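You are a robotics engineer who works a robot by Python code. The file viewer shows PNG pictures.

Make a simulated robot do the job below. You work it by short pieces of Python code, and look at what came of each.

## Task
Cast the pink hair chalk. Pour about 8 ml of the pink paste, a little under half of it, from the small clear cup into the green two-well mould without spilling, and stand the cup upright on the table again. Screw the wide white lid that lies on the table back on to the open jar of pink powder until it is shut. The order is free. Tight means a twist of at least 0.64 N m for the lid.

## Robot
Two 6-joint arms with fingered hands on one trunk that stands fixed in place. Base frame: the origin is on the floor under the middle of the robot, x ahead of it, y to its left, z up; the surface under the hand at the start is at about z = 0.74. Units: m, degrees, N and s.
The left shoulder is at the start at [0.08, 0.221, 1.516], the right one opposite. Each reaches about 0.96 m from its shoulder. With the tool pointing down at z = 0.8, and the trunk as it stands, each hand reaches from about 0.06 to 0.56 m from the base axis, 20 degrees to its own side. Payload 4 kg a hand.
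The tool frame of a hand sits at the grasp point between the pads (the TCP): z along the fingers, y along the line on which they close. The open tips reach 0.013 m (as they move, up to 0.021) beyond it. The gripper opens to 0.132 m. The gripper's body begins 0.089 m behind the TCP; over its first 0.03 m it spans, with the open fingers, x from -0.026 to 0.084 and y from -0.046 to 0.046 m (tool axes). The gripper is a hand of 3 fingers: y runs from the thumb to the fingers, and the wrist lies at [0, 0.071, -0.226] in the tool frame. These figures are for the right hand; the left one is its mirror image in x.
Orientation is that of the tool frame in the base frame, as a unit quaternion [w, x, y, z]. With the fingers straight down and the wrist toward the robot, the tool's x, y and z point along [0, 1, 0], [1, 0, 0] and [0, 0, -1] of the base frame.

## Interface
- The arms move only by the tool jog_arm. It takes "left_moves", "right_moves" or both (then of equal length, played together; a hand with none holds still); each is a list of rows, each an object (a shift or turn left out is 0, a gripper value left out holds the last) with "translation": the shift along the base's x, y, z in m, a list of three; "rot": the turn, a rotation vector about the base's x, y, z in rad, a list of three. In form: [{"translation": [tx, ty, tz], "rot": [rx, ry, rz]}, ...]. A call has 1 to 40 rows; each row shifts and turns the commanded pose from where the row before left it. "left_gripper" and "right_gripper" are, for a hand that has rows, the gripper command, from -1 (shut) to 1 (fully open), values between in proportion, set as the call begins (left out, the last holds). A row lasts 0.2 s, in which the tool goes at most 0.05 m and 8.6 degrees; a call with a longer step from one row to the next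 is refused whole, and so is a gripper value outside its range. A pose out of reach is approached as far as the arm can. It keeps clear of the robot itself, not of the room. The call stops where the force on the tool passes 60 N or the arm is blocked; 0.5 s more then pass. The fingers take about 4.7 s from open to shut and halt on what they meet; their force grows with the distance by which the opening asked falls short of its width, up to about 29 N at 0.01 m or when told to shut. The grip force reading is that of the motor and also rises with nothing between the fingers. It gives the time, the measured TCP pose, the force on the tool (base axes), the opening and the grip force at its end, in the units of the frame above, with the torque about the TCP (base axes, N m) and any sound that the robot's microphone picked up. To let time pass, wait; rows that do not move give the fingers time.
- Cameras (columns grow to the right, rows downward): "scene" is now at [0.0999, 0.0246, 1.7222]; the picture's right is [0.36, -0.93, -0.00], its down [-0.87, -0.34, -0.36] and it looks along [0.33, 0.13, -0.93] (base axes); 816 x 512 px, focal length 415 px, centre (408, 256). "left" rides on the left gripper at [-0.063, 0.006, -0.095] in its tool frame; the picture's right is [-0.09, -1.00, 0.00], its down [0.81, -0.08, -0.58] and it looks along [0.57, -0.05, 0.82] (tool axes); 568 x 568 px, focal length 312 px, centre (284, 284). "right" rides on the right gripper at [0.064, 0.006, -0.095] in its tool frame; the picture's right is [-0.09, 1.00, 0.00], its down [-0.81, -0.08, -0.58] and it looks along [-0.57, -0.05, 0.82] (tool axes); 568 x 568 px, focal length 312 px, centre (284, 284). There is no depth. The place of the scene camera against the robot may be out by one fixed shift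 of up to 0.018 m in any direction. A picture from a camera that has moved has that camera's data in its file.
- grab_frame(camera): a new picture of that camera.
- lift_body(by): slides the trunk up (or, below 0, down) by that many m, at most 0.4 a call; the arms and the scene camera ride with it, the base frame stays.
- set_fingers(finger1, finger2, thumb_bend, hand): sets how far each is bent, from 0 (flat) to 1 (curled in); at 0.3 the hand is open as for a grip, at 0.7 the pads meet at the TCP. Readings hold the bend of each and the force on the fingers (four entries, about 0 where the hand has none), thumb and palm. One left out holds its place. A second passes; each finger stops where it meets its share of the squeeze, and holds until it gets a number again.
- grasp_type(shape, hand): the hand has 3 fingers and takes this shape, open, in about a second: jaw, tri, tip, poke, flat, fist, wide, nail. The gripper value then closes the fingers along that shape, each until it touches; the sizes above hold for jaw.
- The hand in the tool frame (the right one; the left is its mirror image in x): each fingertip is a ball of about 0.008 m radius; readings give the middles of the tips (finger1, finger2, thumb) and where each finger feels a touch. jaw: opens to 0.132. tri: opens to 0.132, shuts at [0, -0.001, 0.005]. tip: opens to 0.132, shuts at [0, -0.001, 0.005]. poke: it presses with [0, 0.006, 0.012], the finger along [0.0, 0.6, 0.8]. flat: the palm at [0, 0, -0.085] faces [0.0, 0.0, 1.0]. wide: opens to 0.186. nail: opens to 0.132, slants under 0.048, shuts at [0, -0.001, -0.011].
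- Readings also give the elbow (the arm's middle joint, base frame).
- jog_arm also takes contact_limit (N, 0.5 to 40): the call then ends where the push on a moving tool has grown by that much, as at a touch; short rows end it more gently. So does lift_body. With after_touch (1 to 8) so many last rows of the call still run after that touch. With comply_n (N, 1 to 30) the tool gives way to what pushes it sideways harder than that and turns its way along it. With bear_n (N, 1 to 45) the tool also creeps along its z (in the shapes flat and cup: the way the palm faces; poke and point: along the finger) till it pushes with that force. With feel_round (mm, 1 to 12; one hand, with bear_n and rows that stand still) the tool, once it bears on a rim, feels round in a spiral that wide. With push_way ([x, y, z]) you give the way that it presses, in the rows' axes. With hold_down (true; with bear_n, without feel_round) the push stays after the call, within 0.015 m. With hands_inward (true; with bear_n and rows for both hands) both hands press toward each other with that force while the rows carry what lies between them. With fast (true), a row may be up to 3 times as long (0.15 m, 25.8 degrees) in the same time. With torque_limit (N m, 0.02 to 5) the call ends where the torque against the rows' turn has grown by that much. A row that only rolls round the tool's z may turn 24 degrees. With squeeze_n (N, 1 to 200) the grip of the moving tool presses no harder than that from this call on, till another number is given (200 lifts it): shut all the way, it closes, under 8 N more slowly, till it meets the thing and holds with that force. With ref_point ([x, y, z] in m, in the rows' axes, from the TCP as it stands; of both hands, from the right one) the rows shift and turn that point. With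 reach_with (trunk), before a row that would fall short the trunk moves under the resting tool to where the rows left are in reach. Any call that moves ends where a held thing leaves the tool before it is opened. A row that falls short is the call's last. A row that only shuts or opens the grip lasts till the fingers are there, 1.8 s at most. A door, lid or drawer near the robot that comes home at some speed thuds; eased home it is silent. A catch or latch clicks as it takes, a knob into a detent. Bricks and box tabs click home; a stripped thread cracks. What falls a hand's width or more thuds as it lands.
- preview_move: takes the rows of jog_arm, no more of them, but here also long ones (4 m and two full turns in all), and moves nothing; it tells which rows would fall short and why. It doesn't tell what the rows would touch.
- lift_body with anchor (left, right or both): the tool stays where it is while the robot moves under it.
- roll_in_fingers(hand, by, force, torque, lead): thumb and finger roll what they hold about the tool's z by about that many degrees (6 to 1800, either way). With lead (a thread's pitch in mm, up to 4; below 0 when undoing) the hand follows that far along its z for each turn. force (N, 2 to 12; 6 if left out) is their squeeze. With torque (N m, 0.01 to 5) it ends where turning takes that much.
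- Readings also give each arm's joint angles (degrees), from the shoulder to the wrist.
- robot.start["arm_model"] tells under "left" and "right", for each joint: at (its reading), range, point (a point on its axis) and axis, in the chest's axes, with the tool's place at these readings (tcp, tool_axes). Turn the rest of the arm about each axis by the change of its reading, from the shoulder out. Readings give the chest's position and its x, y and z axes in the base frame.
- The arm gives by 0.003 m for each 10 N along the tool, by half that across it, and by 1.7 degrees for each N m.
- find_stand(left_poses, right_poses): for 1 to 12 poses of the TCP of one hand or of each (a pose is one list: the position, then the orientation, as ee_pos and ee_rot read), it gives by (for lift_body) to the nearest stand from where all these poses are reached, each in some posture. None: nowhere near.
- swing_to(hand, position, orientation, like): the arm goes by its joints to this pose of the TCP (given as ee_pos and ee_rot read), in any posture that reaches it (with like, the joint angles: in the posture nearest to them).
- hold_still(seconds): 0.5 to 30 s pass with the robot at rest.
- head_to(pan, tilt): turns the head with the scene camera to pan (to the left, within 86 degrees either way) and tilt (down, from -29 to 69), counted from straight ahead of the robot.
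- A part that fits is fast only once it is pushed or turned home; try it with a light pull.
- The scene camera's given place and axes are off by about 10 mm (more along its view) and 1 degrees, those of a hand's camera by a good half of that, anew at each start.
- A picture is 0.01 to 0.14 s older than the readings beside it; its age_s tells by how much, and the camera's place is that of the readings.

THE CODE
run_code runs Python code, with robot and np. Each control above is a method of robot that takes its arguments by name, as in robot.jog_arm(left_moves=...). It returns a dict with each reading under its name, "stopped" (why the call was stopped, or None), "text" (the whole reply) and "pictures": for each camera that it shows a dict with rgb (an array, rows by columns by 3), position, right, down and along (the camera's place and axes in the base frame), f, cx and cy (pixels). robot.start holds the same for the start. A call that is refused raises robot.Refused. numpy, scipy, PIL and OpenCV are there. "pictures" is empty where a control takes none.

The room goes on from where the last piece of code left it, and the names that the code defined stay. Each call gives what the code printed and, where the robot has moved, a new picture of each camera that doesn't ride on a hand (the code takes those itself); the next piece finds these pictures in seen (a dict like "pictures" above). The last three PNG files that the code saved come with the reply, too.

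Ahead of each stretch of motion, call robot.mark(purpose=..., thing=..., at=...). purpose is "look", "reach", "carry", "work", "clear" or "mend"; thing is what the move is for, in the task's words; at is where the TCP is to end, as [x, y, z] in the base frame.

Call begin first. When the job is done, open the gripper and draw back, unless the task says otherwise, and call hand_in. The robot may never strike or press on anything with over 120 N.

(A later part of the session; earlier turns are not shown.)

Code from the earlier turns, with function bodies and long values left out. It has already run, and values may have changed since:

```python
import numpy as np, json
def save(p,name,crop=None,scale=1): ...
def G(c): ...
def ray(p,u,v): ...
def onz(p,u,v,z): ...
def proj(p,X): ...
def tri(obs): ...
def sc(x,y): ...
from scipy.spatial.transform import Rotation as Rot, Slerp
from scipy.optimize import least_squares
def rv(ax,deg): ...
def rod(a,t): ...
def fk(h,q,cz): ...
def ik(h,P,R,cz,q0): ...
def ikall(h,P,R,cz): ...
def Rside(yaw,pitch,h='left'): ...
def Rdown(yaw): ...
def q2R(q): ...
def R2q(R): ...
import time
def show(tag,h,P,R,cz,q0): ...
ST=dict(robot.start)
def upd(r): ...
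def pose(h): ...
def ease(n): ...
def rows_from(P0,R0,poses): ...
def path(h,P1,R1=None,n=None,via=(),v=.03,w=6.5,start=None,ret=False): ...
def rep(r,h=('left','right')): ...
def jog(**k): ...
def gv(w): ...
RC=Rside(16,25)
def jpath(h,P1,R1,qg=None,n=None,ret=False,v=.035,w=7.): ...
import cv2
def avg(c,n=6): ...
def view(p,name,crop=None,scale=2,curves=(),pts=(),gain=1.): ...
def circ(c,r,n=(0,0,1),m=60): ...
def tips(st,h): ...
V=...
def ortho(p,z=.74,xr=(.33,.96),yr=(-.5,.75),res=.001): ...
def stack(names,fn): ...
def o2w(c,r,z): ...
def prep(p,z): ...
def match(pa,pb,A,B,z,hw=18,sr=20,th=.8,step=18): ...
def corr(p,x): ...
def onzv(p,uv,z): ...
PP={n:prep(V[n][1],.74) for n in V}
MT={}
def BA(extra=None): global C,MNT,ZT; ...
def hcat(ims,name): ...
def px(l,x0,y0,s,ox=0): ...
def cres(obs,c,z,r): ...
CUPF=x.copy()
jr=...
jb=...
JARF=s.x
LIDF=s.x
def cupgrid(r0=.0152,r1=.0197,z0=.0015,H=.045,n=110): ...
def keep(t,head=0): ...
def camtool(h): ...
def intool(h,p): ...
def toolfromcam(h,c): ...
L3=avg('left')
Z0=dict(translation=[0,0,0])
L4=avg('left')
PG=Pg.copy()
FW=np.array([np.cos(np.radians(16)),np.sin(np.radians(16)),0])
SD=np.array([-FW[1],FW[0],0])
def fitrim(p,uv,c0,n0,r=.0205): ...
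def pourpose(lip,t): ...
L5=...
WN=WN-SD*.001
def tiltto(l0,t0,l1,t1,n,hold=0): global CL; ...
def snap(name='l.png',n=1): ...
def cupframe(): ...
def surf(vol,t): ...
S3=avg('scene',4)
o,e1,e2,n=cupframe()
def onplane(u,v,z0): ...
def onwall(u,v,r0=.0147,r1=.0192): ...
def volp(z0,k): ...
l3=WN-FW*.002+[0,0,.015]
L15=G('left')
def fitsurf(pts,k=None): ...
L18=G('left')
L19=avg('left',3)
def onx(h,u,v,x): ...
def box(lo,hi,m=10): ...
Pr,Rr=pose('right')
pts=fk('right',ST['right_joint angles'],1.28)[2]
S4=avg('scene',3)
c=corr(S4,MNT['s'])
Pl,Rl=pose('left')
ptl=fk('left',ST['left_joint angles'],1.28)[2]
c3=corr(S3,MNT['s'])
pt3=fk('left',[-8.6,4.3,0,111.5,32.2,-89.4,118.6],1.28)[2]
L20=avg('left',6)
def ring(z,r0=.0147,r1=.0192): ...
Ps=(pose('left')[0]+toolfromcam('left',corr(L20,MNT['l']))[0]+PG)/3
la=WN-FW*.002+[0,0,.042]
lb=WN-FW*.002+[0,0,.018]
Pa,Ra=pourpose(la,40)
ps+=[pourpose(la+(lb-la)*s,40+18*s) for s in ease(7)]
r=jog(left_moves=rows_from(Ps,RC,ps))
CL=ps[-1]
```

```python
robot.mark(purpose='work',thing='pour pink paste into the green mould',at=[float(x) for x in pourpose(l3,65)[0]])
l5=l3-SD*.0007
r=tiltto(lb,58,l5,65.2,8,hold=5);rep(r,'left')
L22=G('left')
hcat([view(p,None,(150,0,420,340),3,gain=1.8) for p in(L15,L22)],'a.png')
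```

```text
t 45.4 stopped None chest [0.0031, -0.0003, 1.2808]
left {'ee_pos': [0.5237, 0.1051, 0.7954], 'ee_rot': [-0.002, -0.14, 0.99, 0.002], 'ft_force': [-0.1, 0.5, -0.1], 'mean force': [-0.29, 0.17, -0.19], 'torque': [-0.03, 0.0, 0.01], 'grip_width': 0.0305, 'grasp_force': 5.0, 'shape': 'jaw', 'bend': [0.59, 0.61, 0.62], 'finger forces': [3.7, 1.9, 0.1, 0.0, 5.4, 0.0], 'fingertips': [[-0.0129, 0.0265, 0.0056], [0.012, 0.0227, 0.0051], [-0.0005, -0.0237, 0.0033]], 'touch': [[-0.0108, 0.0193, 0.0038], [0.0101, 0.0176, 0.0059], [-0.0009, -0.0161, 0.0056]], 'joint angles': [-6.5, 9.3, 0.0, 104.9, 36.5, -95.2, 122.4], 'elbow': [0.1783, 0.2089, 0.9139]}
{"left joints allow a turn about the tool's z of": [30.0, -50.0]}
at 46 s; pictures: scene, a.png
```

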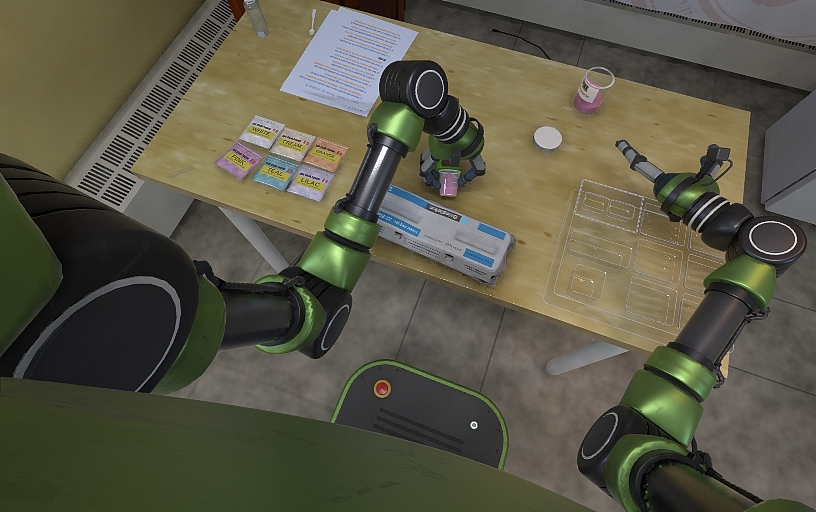

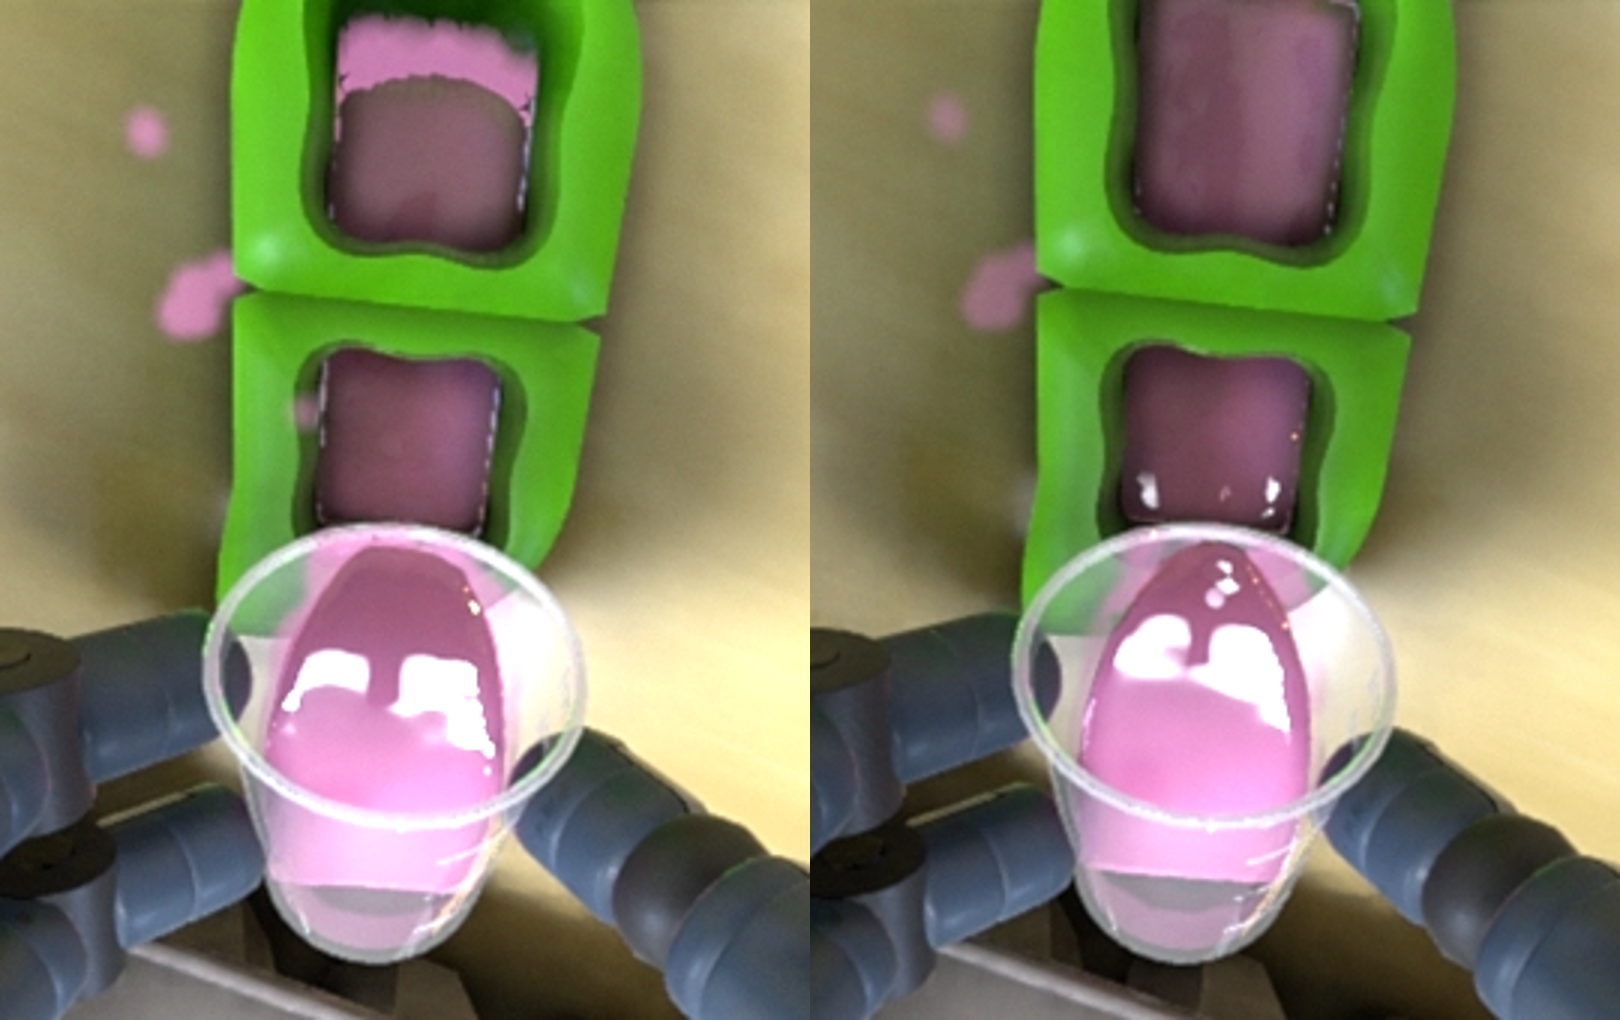

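```python
robot.mark(purpose='carry',thing='small clear cup back on the table',at=[float(x) for x in PG])
ps=[pourpose(l5+(la-l5)*s,65.2+(40-65.2)*s) for s in ease(8)]
ps+=path('left',PG+[0,0,.004],RC,via=[ps[-1][0]+[.03,.06,.03],PG+[0,0,.06]],start=ps[-1],v=.024,ret=True)
r=jog(left_moves=rows_from(*CL,ps));print(r['left_ee_pos'],r['stopped'])
L23=G('left')
r=jog(left_moves=[dict(translation=[0,0,-.0015])]*6,contact_limit=1.5);rep(r,'left')
time.sleep(1)
L24=avg('left',4)
hcat([view(intool('left',p),None,(210,165,355,330),4.3,[ring(.0173),ring(.0157)],gain=1.35) for p in(L20,L23,L24)],'b.png')
```

```text
[0.7712, 0.29, 0.7738] None
t 53.3 stopped stopped in row 6 (left hand): the force on the tool changed by as much as was asked; the commanded pose now lies on the row's line, as far along as the tool got chest [0.0033, 0.0002, 1.2808]
left {'ee_pos': [0.7704, 0.2896, 0.768], 'ee_rot': [0.534, -0.117, 0.834, 0.076], 'ft_force': [0.0, -0.3, 1.0], 'torque': [-0.05, -0.04, 0.03], 'grip_width': 0.0305, 'grasp_force': 5.2, 'shape': 'jaw', 'bend': [0.59, 0.61, 0.62], 'finger forces': [3.7, 2.0, 0.1, 0.1, 5.5, 0.0], 'fingertips': [[-0.0129, 0.0265, 0.0056], [0.012, 0.0227, 0.0051], [-0.0005, -0.0237, 0.0033]], 'touch': [[-0.0108, 0.0203, 0.0041], [0.0097, 0.0167, 0.0061], [-0.0005, -0.0168, 0.0058]], 'joint angles': [9.6, 16.1, 0.0, 69.2, 65.5, -37.9, 33.1], 'elbow': [0.2151, 0.2453, 0.9319]}
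{"left joints allow a turn about the tool's z of": [270.0, -60.0], 'stopped in row 6 (left hand)': "the force on the tool changed by as much as was asked; the commanded pose now lies on the row's line, as far along as the tool got"}
at 53 s; pictures: scene, b.png
```

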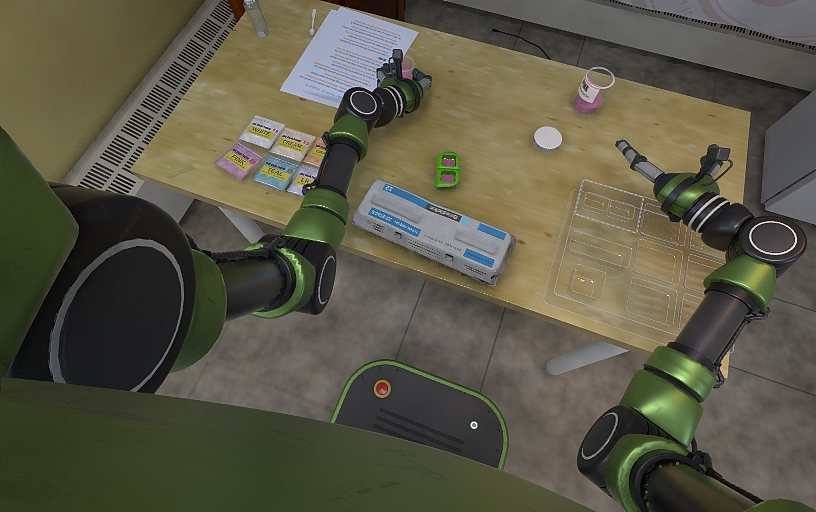

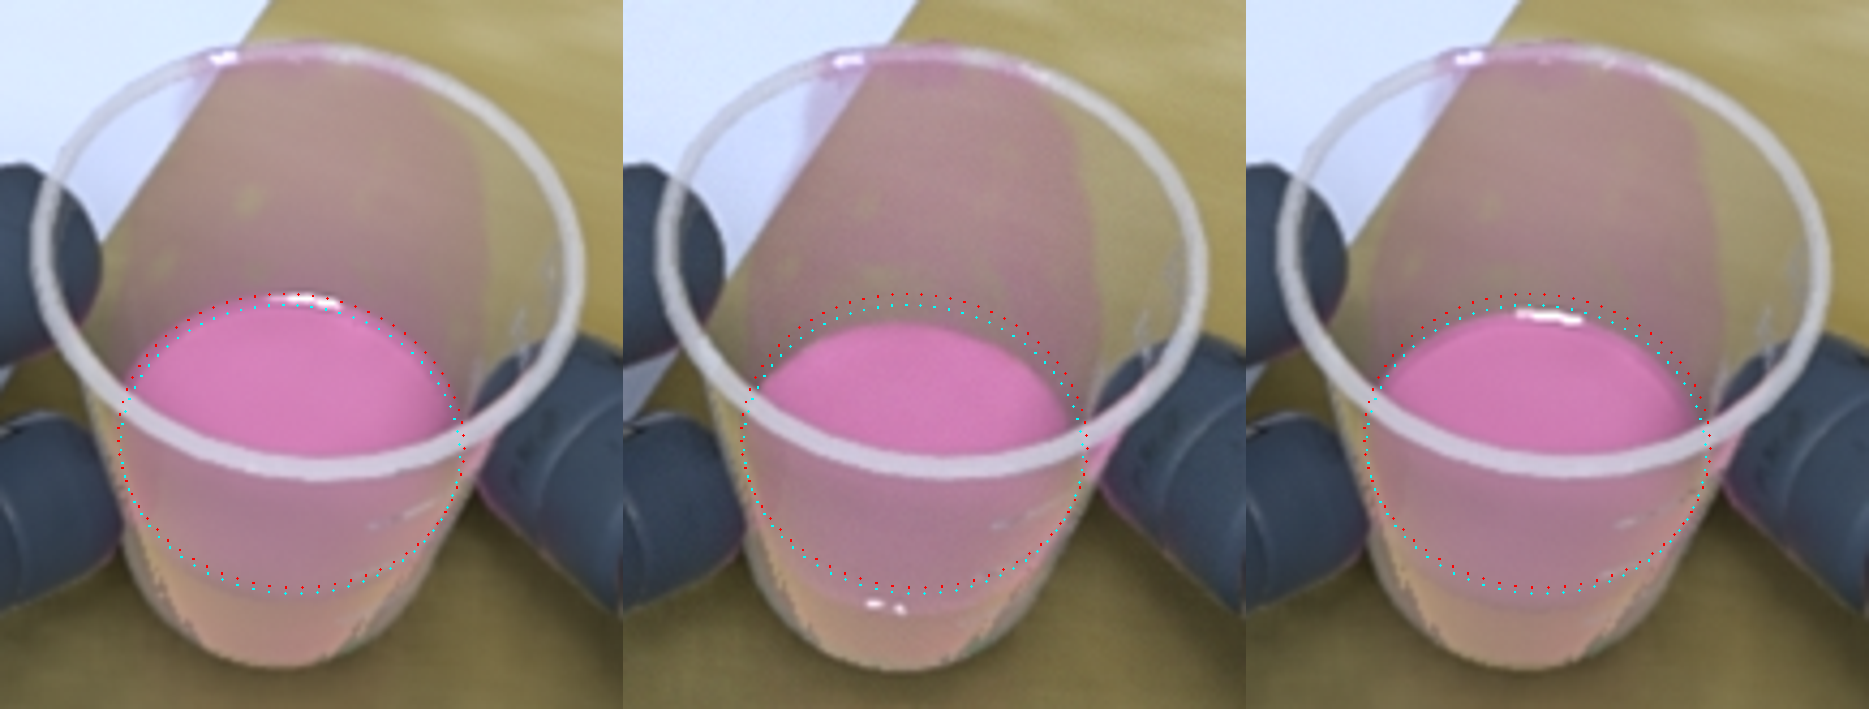

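```python
print('poured',volp(.0248,0)-volp(.0152,0))
JP=np.array([.66,-.055])
q=[-20,50,0,40,20,-60,140];ok=[]
for psi in range(150,20,-10):
    q,e=ik('left',np.r_[JP,.824],Rdown(psi),1.28,q);ok.append((psi,round(e,4),int(q[3]),int(q[5]),int(q[6])))
print(ok)
q=show('jar','right',[.838,-.106,.773],Rside(0,24,'right'),1.28,[0,30,0,40,90,-40,0]);show('near','right',[.656,-.055,.773],Rside(0,24,'right'),1.28,[-15,2,0,80,70,-25,25])
P0,R0_=pose('left');RL=Rdown(138);PLID=np.array([LIDF[0],LIDF[1],.81])
ps=path('left',PLID,RL,via=[P0-RC[:,2]*.07+[0,0,.03],P0-RC[:,2]*.08+[0,0,.09],PLID+[0,.03,.07]],v=.03,ret=True)
tp=np.array([[-.012,.05,.005],[.012,.05,.005],[0,-.05,.004]])
def cupdist(X): return np.hypot(np.maximum(np.linalg.norm(X[:,:2]-CUPF[:2],axis=1)-.0213,0),np.maximum(X[:,2]-.789,0))-.008
cl=[round(float(cupdist(P+tp@R.T).min()),3) for P,R in ps];print(cl[:8],len(ps))
rows=rows_from(P0,R0_,ps);pv=robot.preview_move(left_moves=rows)['text'];print(pv)
if min(cl)>.012 and 'every row' in pv:
    robot.mark(purpose='clear',thing='small clear cup',at=[float(x) for x in P0])
    r=jog(left_moves=[Z0],left_gripper=gv(.085));print(r['left_grip_width'],r['stopped'])
    if r['left_grip_width']>.07:
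        robot.mark(purpose='reach',thing='wide white lid',at=[float(LIDF[0]),float(LIDF[1]),.758])
        r=jog(left_moves=rows);rep(r,'left');CL=(PLID,RL)
        L25=avg('left',4);ST25=dict(ST);c=corr(L25,MNT['l'])
        view(c,'l.png',None,2,[circ(LIDF[:3],LIDF[3]),circ([*LIDF[:2],.744],LIDF[3]),circ(JARF[:3],JARF[3])],gain=1.2)
```

```text
poured 8.217450479436257
[(150, np.float64(0.0074), 74, -67, 171), (140, np.float64(0.0), 73, -68, 163), (130, np.float64(0.0), 72, -70, 151), (120, np.float64(0.0), 70, -73, 141), (110, np.float64(0.0), 67, -77, 131), (100, np.float64(0.0), 64, -82, 121), (90, np.float64(0.0), 60, -86, 112), (80, np.float64(0.0), 56, -91, 102), (70, np.float64(0.0), 51, -95, 93), (60, np.float64(0.0), 45, -100, 84), (50, np.float64(0.0), 38, -103, 74), (40, np.float64(0.0), 29, -105, 63), (30, np.float64(0.0011), 12, -103, 50)]
jar 1.28 [ -5.  32.   0.  45.  78. -37.  18.] 0.0 el [ 0.31 -0.2   0.98] fa [ 0.41 -0.2   0.92] wr [ 0.63 -0.18  0.86]
near 1.28 [-15.   0.   0.  89.  56. -33.  46.] 0.0 el [ 0.12 -0.21  0.91] fa [ 0.22 -0.18  0.87] wr [ 0.45 -0.13  0.86]
[0.02, 0.024, 0.037, 0.051, 0.067, 0.082, 0.099, 0.118] 16
every row is in reach
left fingertips at the last pose, as now bent (base frame): [[0.706, -0.022, 0.806], [0.692, -0.041, 0.806], [0.735, -0.063, 0.807]]
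0.0855 None
t 58.8 stopped None chest [0.0041, -0.0011, 1.28]
left {'ee_pos': [0.7193, -0.0477, 0.8105], 'ee_rot': [0.001, -0.409, 0.913, 0.0], 'ft_force': [0.2, 0.8, 0.2], 'torque': [0.01, -0.01, 0.0], 'grip_width': 0.0862, 'grasp_force': 0.1, 'shape': 'jaw', 'bend': [0.45, 0.44, 0.44], 'finger forces': [0.0, 0.1, 0.1, 0.1, 0.0, 0.1], 'fingertips': [[-0.012, 0.0499, 0.0064], [0.0116, 0.0495, 0.0056], [-0.0003, -0.0518, 0.0037]], 'joint angles': [-20.7, 42.0, 0.0, 56.2, 15.4, -60.8, 155.9], 'elbow': [0.3414, 0.1194, 1.0266]}
{"left joints allow a turn about the tool's z of": [50.0, -10.0]}
at 59 s; pictures: scene, l.png
```

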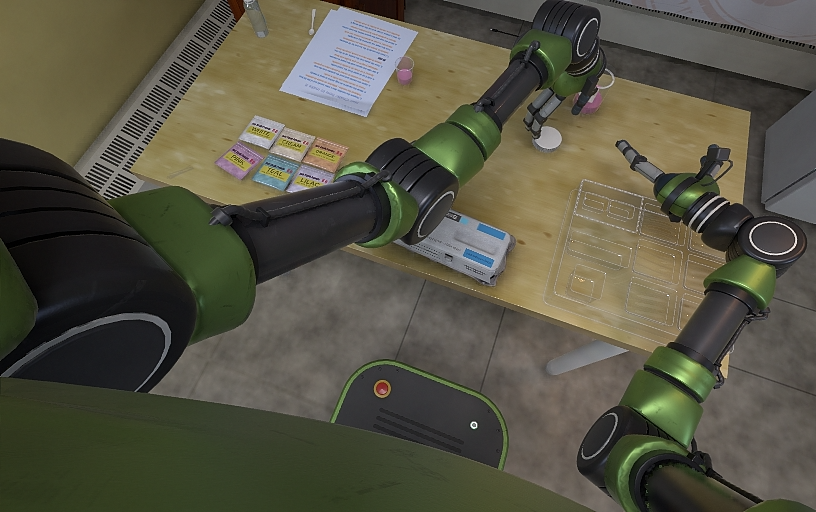

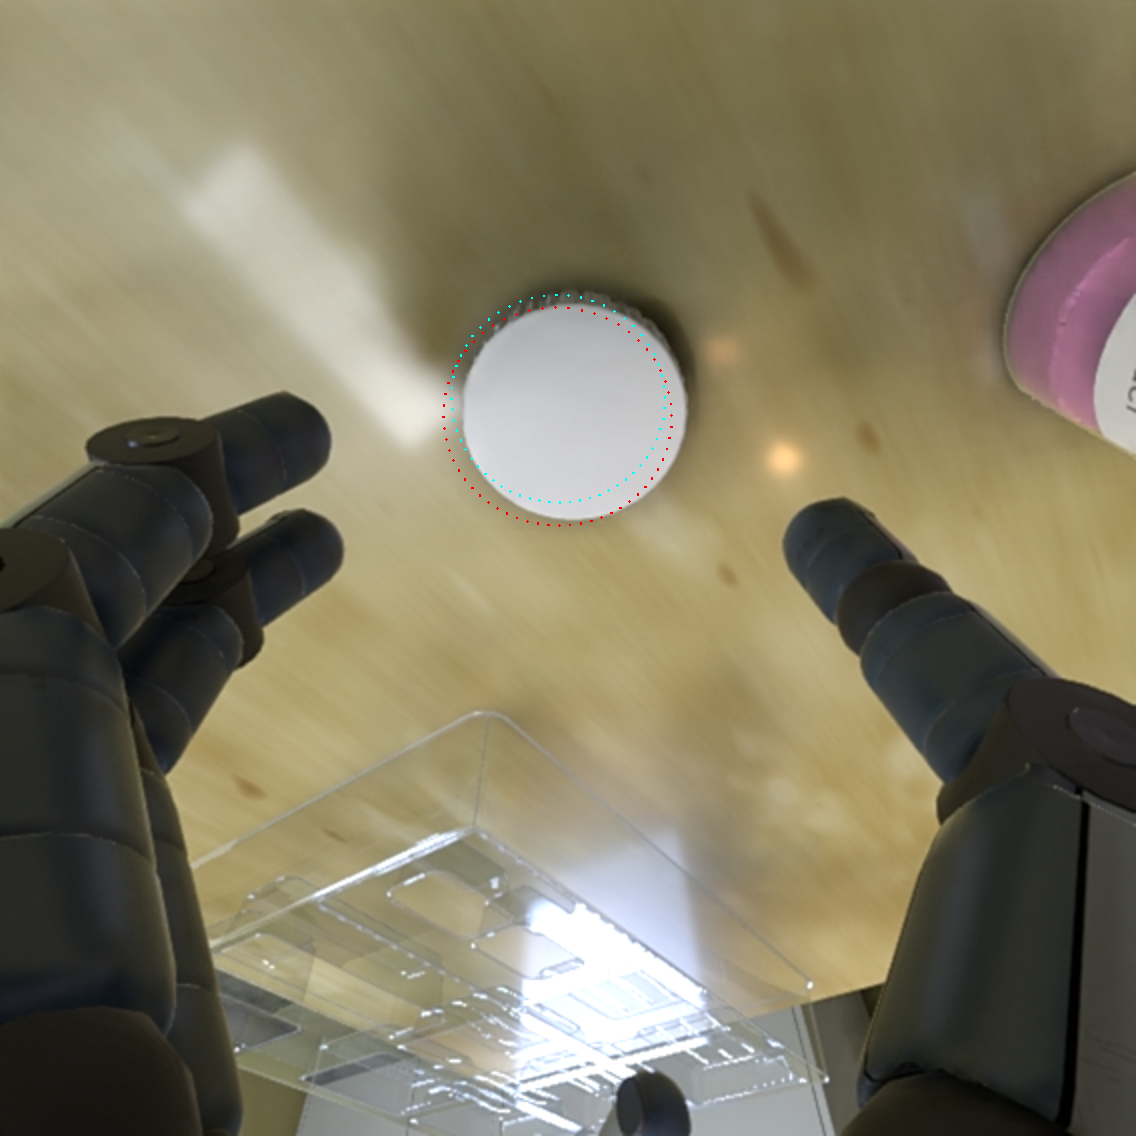

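```python
R3=avg('right',4);S5=avg('scene',3)
def addview(n,k,p,against=None):
    V[n]=(k,p);PP[n]=prep(p,.74)
    for a in (against or list(V)):
        if a==n: continue
        m=match(V[a][1],p,PP[a],PP[n],.74)
        if len(m)>=3: MT[a,n]=m;print(a,n,len(m),end='; ')
addview('L25','l',L25);addview('L3','l',L3);addview('L5','l',L5)
x=BA();print({n:v.round(4).tolist() for n,v in zip(V,x[19:].reshape(-1,6))})
def edgefit(p,c,z,r,rng=.006,m=48,sign=1):
    out=[];g=np.asarray(p['rgb'],np.float32)[...,2]
    for a in np.linspace(0,2*np.pi,m,endpoint=False):
        rs=np.linspace(r-rng,r+rng,121);X=np.c_[c[0]+rs*np.cos(a),c[1]+rs*np.sin(a),np.full(121,z)];uv=proj(p,X)
        v=cv2.remap(g,(uv[:,0:1]-.5).astype(np.float32),(uv[:,1:2]-.5).astype(np.float32),cv2.INTER_CUBIC).ravel()
        d=-np.gradient(cv2.GaussianBlur(v[:,None],(1,0),0,sigmaY=3).ravel())*sign;out.append(uv[d.argmax()])
    return np.array(out)
lt={n:edgefit(C[n],[.719,-.049],.757,.029) for n in('L25','R1','S2','S1')}
s=least_squares(lambda x:cres(lt,x[:2],x[2],x[3])*1000,[.71,-.05,.76,.03],x_scale=.001,loss='soft_l1',f_scale=.3);print('lid',s.x,np.median(np.abs(s.fun)));LIDF=s.x
s=least_squares(lambda x:np.r_[cres(jr,x[:2],x[2],x[3]),cres(jb,x[:2],x[4],x[5])]*1000,[.84,-.11,.82,.027,.745,.027],x_scale=.001);print('jar',s.x,np.abs(s.fun).max());JARF=s.x
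Pe,Re=toolfromcam('left',C['L25']);print('tool',Pe,np.degrees(Rot.from_matrix(Re@RL.T).as_rotvec()))
cvl=[circ(LIDF[:3],LIDF[3]),circ([*LIDF[:2],ZT],LIDF[3]),circ(JARF[:3],JARF[3]),circ([*JARF[:2],ZT],.028)]
view(C['L25'],'l.png',(200,60,568,290),4,cvl,gain=1.5)
hcat([view(C['R2'],None,(20,90,240,330),4,cvl,gain=1.3),view(C['R1'],None,(150,260,270,410),6,cvl,gain=1.3)],'c.png')
print('tray',tri([(C['S2'],583,180),(C['R1'],323/1.6,753/1.6),(C['L25'],238,414)]))
```

```text
S1 L25 9; S2 L25 3; R0 L25 6; R1 L25 4; R2 L25 6; S1 L3 12; S2 L3 20; L0 L3 13; L1 L3 19; L2 L3 16; S1 L5 46; S2 L5 35; L1 L5 4; R1 L5 10; ZT 0.7411195356702606 0.001094920594255797
s [ 0.0021  0.0029  0.0167  0.0133 -0.0055  0.0133] [0.0015 0.0012 0.0017 0.0012 0.0014 0.0015]
l [ 0.0008  0.0041 -0.0001  0.0057 -0.0011 -0.0028] [0.0007 0.0007 0.001  0.0011 0.001  0.0013]
r [ 0.0008 -0.0038  0.0055  0.0034  0.006  -0.0027] [0.001  0.0008 0.001  0.0013 0.0012 0.0014]
median mm 0.1842447914139067
{'S1': [0.0002, -0.0001, 0.0005, -0.0001, -0.0002, -0.0], 'S2': [-0.0002, 0.0001, -0.0004, 0.0002, 0.0001, 0.0001], 'L0': [-0.0001, 0.0005, 0.0001, -0.0004, -0.0007, 0.0019], 'L1': [-0.0, 0.0002, -0.0001, 0.0, -0.0002, 0.0006], 'L2': [0.001, -0.0002, 0.0005, 0.0007, -0.0003, -0.0013], 'R0': [-0.0, -0.0001, 0.0003, 0.0, 0.0004, 0.0002], 'R1': [0.0002, -0.0007, 0.001, 0.0005, 0.0001, -0.0002], 'R2': [-0.0001, 0.0006, -0.0009, -0.0005, -0.0003, -0.0001], 'L25': [-0.001, 0.0002, -0.0002, -0.0003, -0.0003, -0.0], 'L3': [0.0003, 0.0001, -0.0003, -0.0003, 0.0011, -0.0015], 'L5': [-0.0002, -0.0005, 0.0001, 0.0005, 0.0003, 0.0002]}
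lid [ 0.7188 -0.0486  0.7545  0.0287] 0.20769473598809124
jar [ 0.8449 -0.1062  0.8188  0.0273  0.744   0.028 ] 2.053437013087356
tool [ 0.7174 -0.0476  0.8093] [-0.1043 -0.0567  0.1625]
tray (array([ 0.6178, -0.1308,  0.7868]), [array([ 0.3, -0.4]), array([0.7, 0.1]), array([-1.9, -0.9])])
at 59 s; pictures: l.png, c.png
```

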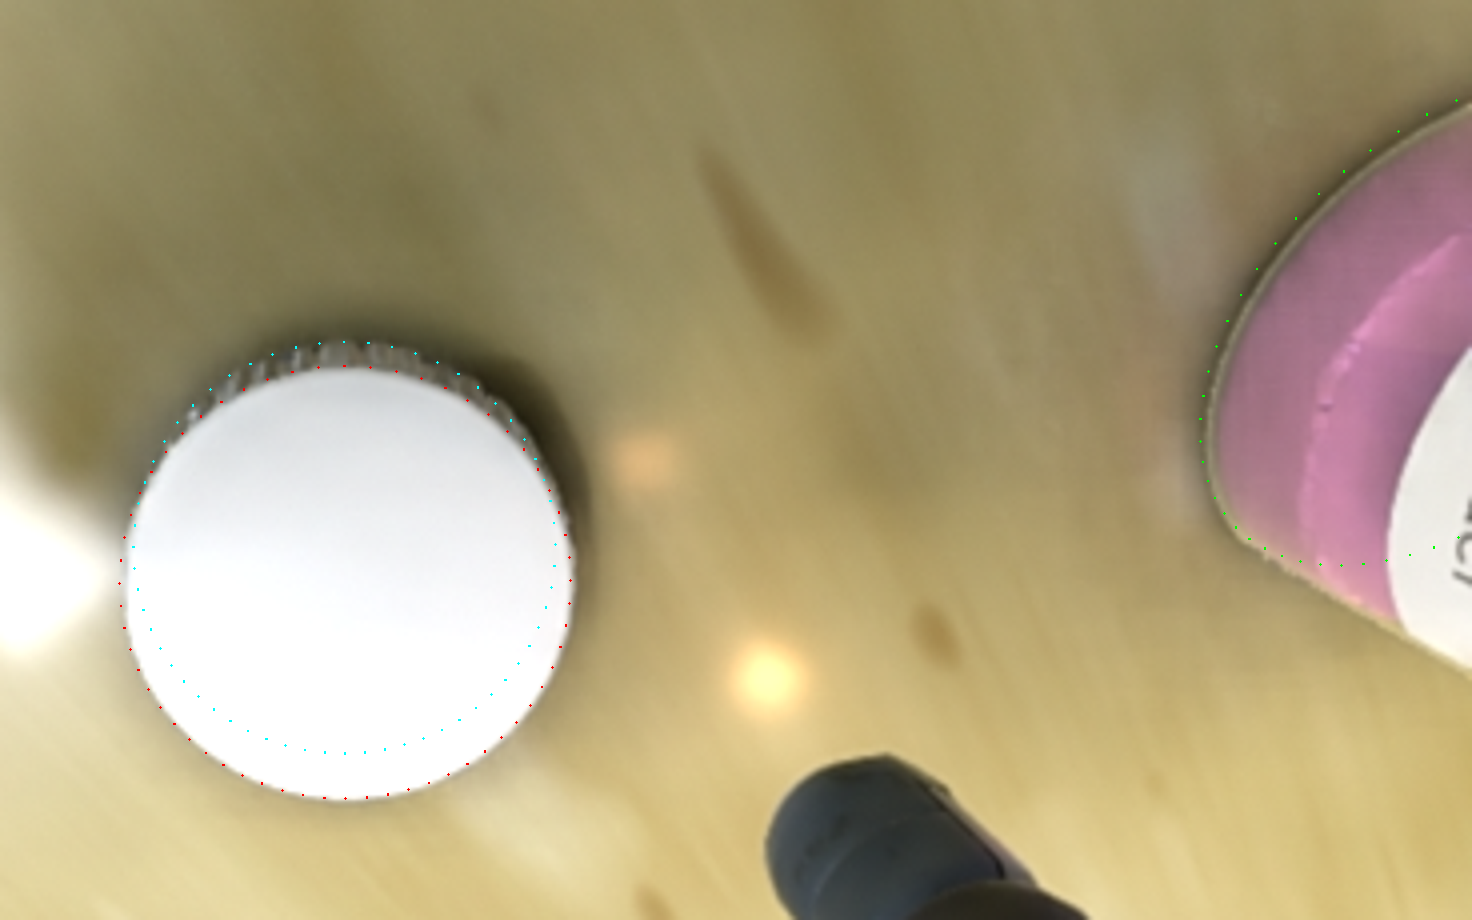

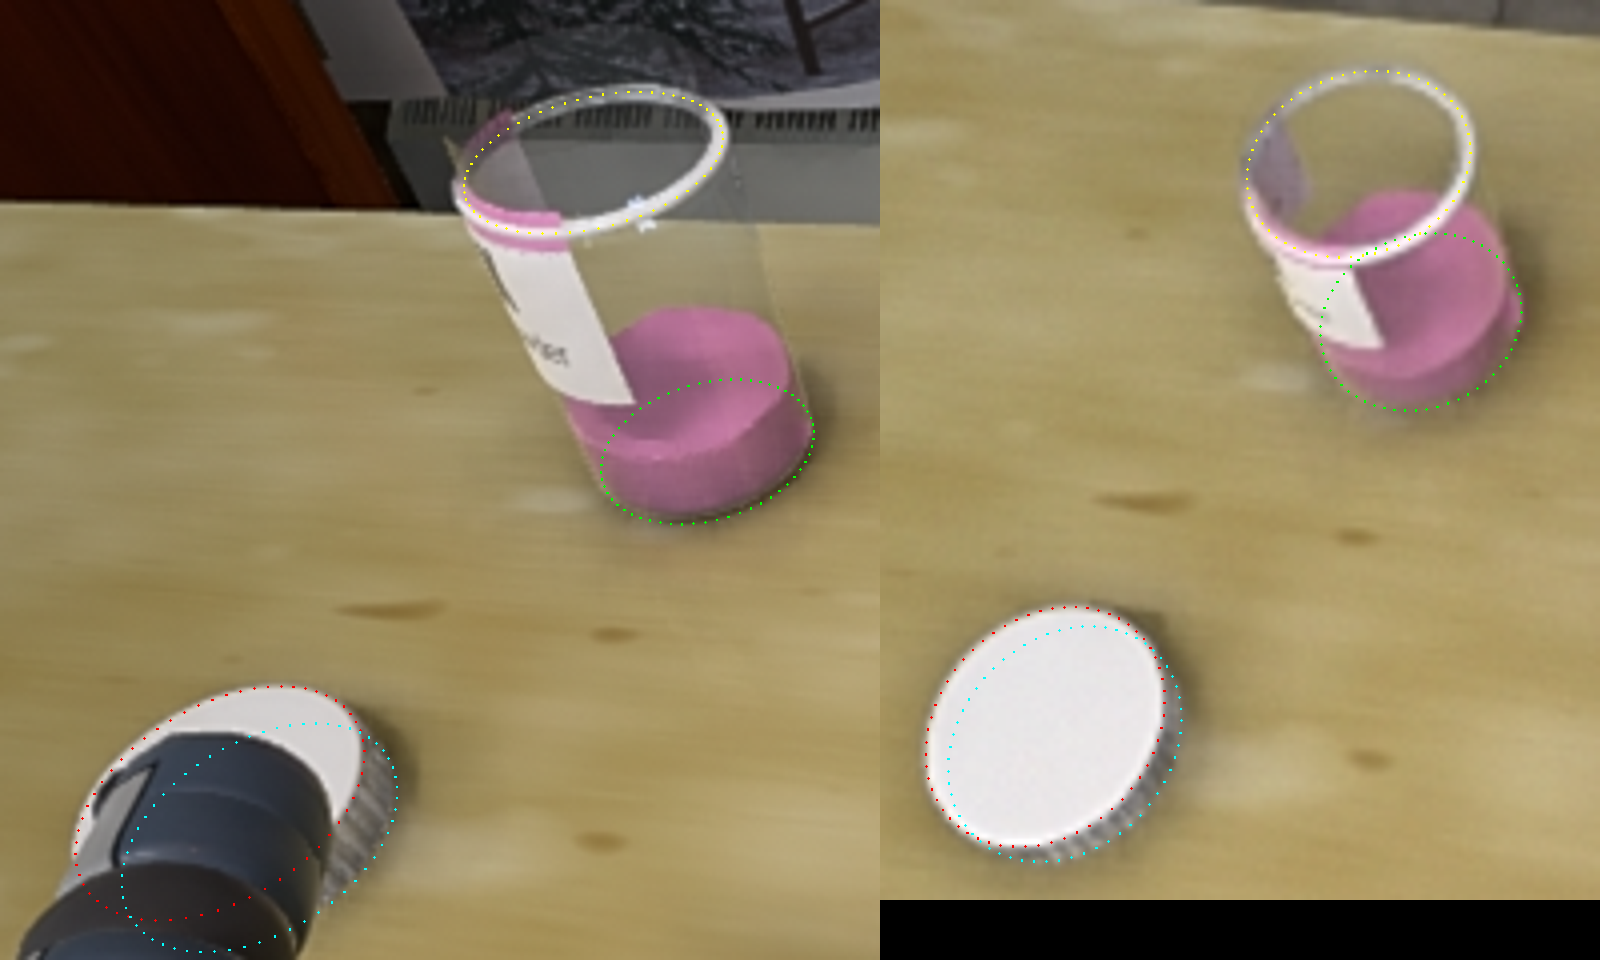

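```python
T=np.array([LIDF[0]+.0003,LIDF[1]-.0003,.760])
r=jog(left_moves=path('left',T,RL,start=(Pe,RL),v=.014),left_gripper=gv(.070));print(r['left_ee_pos'],r['left_ft_force'],r['left_fingertips'])
r=jog(left_moves=[dict(translation=[0,0,-.0015])]*6,contact_limit=2);rep(r,'left')
L26=avg('left',3);t=intool('left',L26)
view(t,'l.png',(100,130,470,400),3.4,[circ([0,.0005,.0005],.0287)]+[circ(np.array(p),.008,p-t['position']) for p in ST['left_fingertips']],gain=1.4)
R4=avg('right',2);view(R4,'r.png',(0,90,260,370),4,gain=1.4)
```

```text
[0.7185, -0.0493, 0.7608] [0.2, -0.5, 0.1] [[-0.0122, 0.0426, 0.0051], [0.0121, 0.0432, 0.0055], [-0.0003, -0.0447, 0.0044]]
t 62.4 stopped stopped in row 6 (left hand): the force on the tool changed by as much as was asked; the commanded pose now lies on the row's line, as far along as the tool got chest [0.0041, -0.0011, 1.28]
left {'ee_pos': [0.7193, -0.05, 0.7549], 'ee_rot': [0.0, -0.409, 0.913, 0.001], 'ft_force': [0.5, 0.1, 0.0], 'torque': [-0.01, 0.03, -0.03], 'grip_width': 0.0698, 'grasp_force': 0.0, 'shape': 'jaw', 'bend': [0.49, 0.49, 0.49], 'finger forces': [0.3, 0.0, 0.0, 0.0, 0.0, 0.0], 'fingertips': [[-0.0122, 0.0426, 0.0051], [0.0121, 0.0432, 0.0055], [-0.0003, -0.0447, 0.0044]], 'touch': [[-0.0112, 0.0442, 0.0147], None, None], 'joint angles': [-20.9, 43.3, 0.0, 44.6, 17.2, -50.9, 152.6], 'elbow': [0.3458, 0.1175, 1.0329]}
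{"left joints allow a turn about the tool's z of": [30.0, -10.0], 'stopped in row 6 (left hand)': "the force on the tool changed by as much as was asked; the commanded pose now lies on the row's line, as far along as the tool got"}
at 62 s; pictures: scene, l.png, r.png
```

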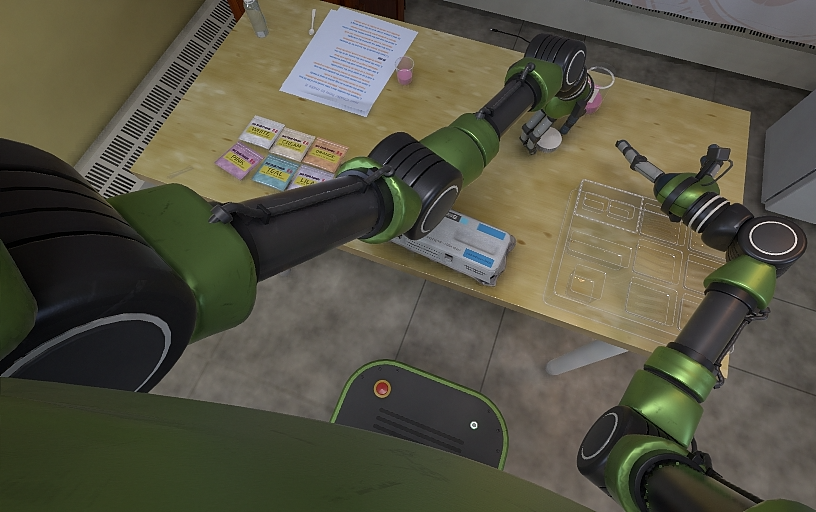

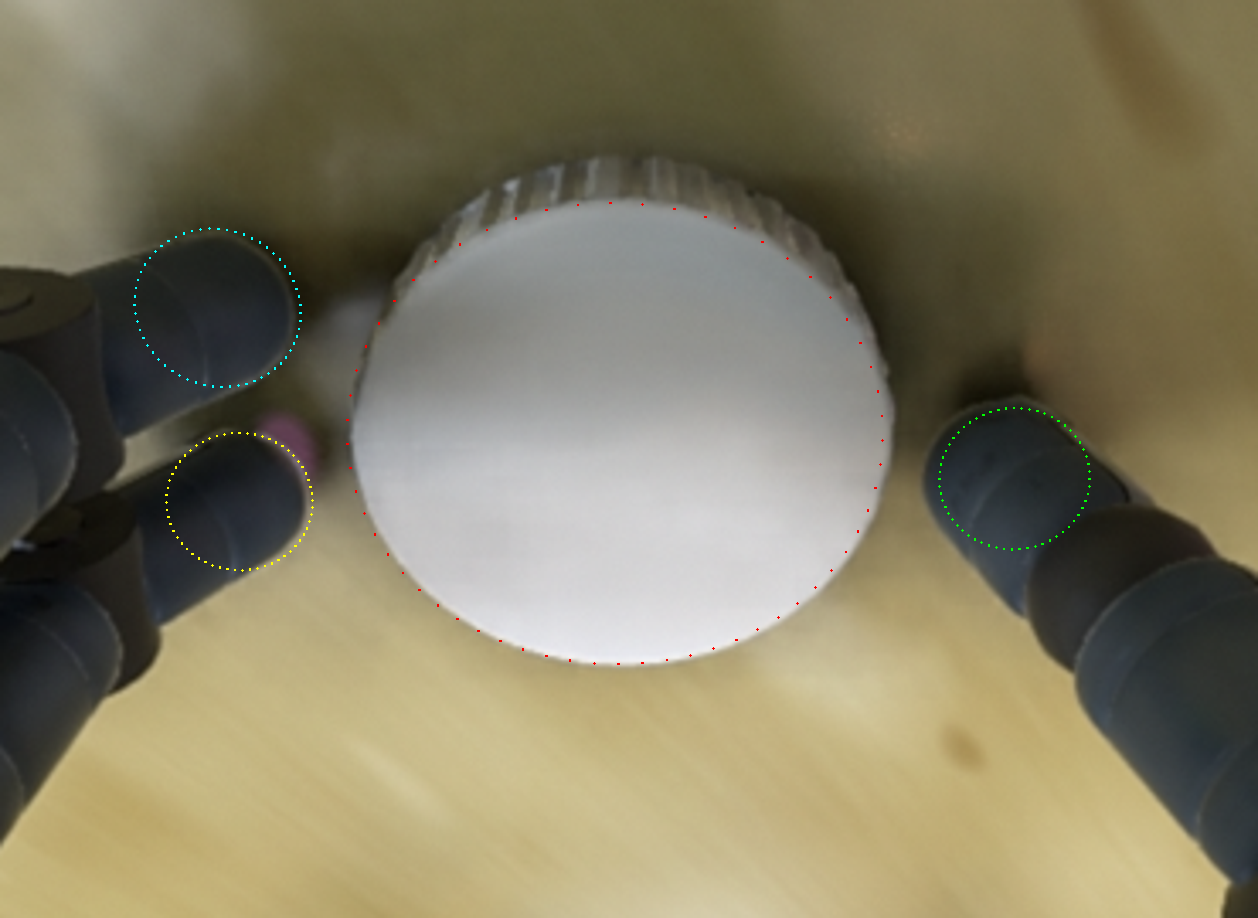

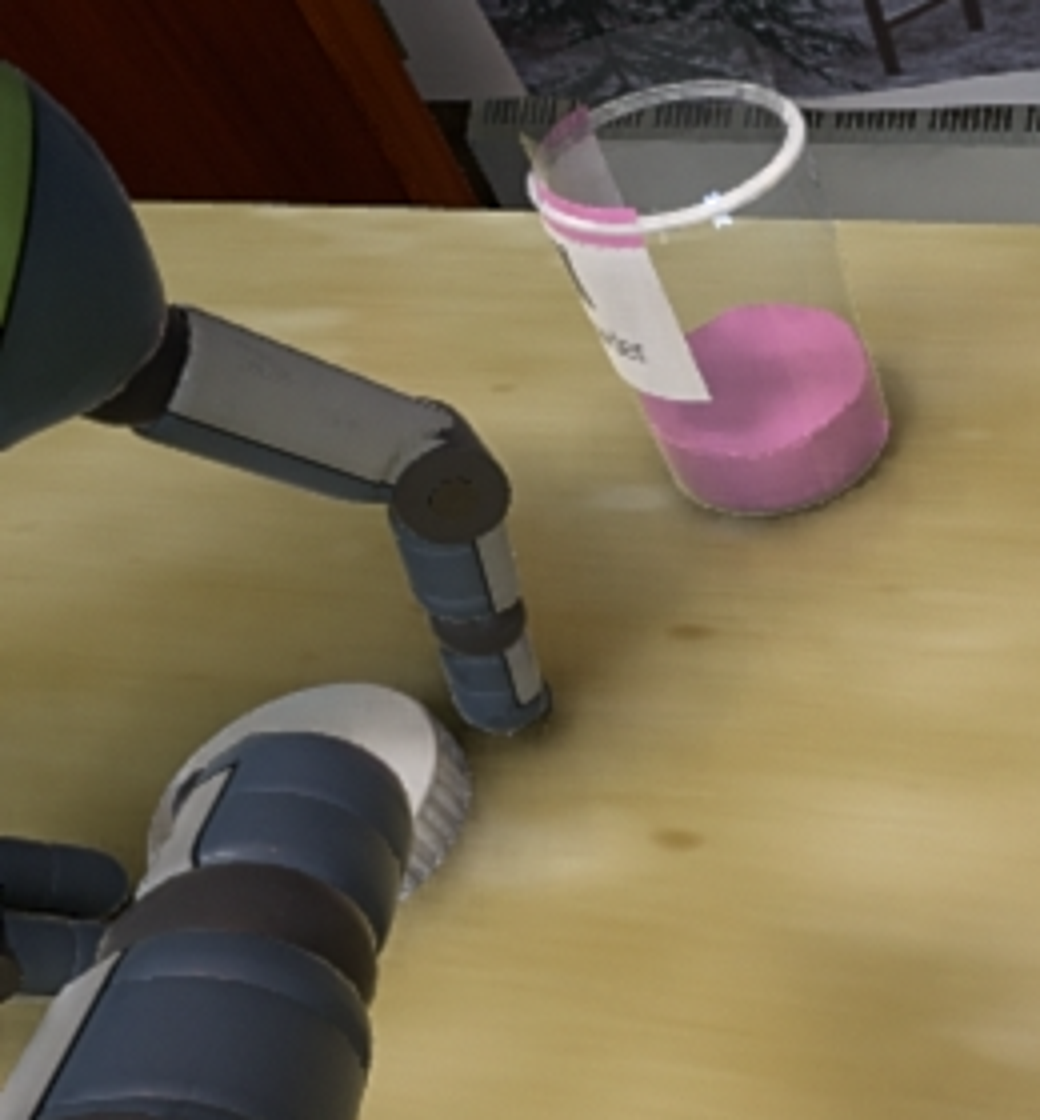

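```python
r=jog(left_moves=[Z0],left_gripper=-1,squeeze_n=15);rep(r,'left')
L27=avg('left',3);t=intool('left',L27)
view(t,'l.png',(100,130,470,400),3.4,[circ([0,.0005,.0005],.0287)]+[circ(np.array(p),.008,p-t['position']) for p in ST['left_fingertips']],gain=1.4)
# hand models for clearance
def handpts(h,w):
    s=1 if h=='right' else -1;y=w/2+.008;out=[]
    for x,sg in((.012,1),(-.012,1),(0,-1)):
        ch=np.array([[x,sg*y,.005,.0085],[x,sg*(.6*y+.024),-.022,.0115],[x,sg*(.33*y+.042),-.052,.013],[x,sg*.035,-.09,.013]])
        for a,b in zip(ch[:-1],ch[1:]): out+=[a+(b-a)*t for t in(0,.33,.66)]
    out+=[[s*.071,.006,-.103,.016],[s*.055,.006,-.112,.009],[s*.04,.006,-.118,.009],[s*.06,.022,-.115,.005],[0,.018,-.112,.031],[0,-.018,-.112,.031],[0,.015,-.155,.035],[0,.04,-.185,.04],[0,.071,-.226,.053],[-s*.045,0,-.14,.016]]
    return np.array(out,float)
def place(hp,P,R): return np.c_[P+hp[:,:3]@R.T,hp[:,3]]
def gap(A,B): 
    d=np.linalg.norm(A[:,None,:3]-B[None,:,:3],axis=2)-A[:,None,3]-B[None,:,3];i=np.unravel_index(d.argmin(),d.shape);return round(float(d.min()),3),int(i[0]),int(i[1])
def boxgap(A,lo,hi): return round(float((np.linalg.norm(np.maximum(np.maximum(np.array(lo)-A[:,:3],A[:,:3]-hi),0),axis=1)-A[:,3]).min()),3)
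TRAY=([.35,-.45,.7],[.62,-.128,.789]);EGG=([.35,-.045,.7],[.46,.245,.825])
for yaw,pit in((0,24),(4,24),(0,22)):
    RJ=Rside(yaw,pit,'right');PJn=np.r_[JP,.768]-RJ[:,2]*.003;B=place(handpts('right',.056),PJn,RJ)
    print(yaw,pit,boxgap(B,*TRAY),boxgap(B,*EGG),(B[:,2]-B[:,3]).min())
    print([(psi,gap(place(handpts('left',.07),np.r_[JP,.820],Rdown(psi)),B)) for psi in (145,140,135,120,100,80,60,50,45,40,35)])
```

```text
t 63.9 stopped None chest [0.004, -0.0011, 1.28]
left {'ee_pos': [0.7192, -0.0501, 0.7548], 'ee_rot': [0.0, -0.409, 0.913, 0.001], 'ft_force': [0.5, 0.3, -0.8], 'mean force': [-0.18, 0.13, 0.44], 'torque': [0.0, 0.01, 0.0], 'grip_width': 0.0505, 'grasp_force': 15.8, 'shape': 'jaw', 'bend': [0.54, 0.54, 0.55], 'finger forces': [6.7, 6.8, 0.1, 0.1, 13.3, 0.0], 'fingertips': [[-0.0118, 0.0347, 0.0047], [0.012, 0.0342, 0.0053], [-0.0006, -0.033, 0.0042]], 'touch': [[-0.0112, 0.0287, 0.0048], [0.0102, 0.028, 0.0046], [-0.0008, -0.0272, 0.0041]], 'joint angles': [-20.8, 43.2, 0.0, 44.6, 17.2, -50.8, 152.6], 'elbow': [0.3468, 0.1207, 1.0346]}
{"left joints allow a turn about the tool's z of": [30.0, -10.0]}
0 24 0.006 0.021 0.7477239812221373
[(145, (0.003, 6, 27)), (140, (0.008, 7, 27)), (135, (0.013, 7, 27)), (120, (0.015, 0, 23)), (100, (0.015, 18, 2)), (80, (0.008, 18, 3)), (60, (0.005, 18, 4)), (50, (0.006, 18, 5)), (45, (0.007, 18, 5)), (40, (0.009, 18, 5)), (35, (0.005, 24, 27))]
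4 24 0.002 0.032 0.7477239812221373
[(145, (0.007, 6, 27)), (140, (0.012, 7, 27)), (135, (0.016, 9, 22)), (120, (0.015, 0, 23)), (100, (0.014, 18, 2)), (80, (0.007, 18, 3)), (60, (0.005, 18, 4)), (50, (0.007, 18, 5)), (45, (0.008, 18, 5)), (40, (0.006, 24, 27)), (35, (0.002, 24, 27))]
0 22 0.006 0.018 0.7476245805583668
[(145, (0.005, 6, 27)), (140, (0.01, 6, 27)), (135, (0.015, 6, 27)), (120, (0.016, 0, 23)), (100, (0.016, 18, 2)), (80, (0.009, 18, 3)), (60, (0.006, 18, 4)), (50, (0.007, 18, 5)), (45, (0.008, 18, 5)), (40, (0.01, 18, 5)), (35, (0.008, 24, 27))]
at 64 s; pictures: scene, l.png
```

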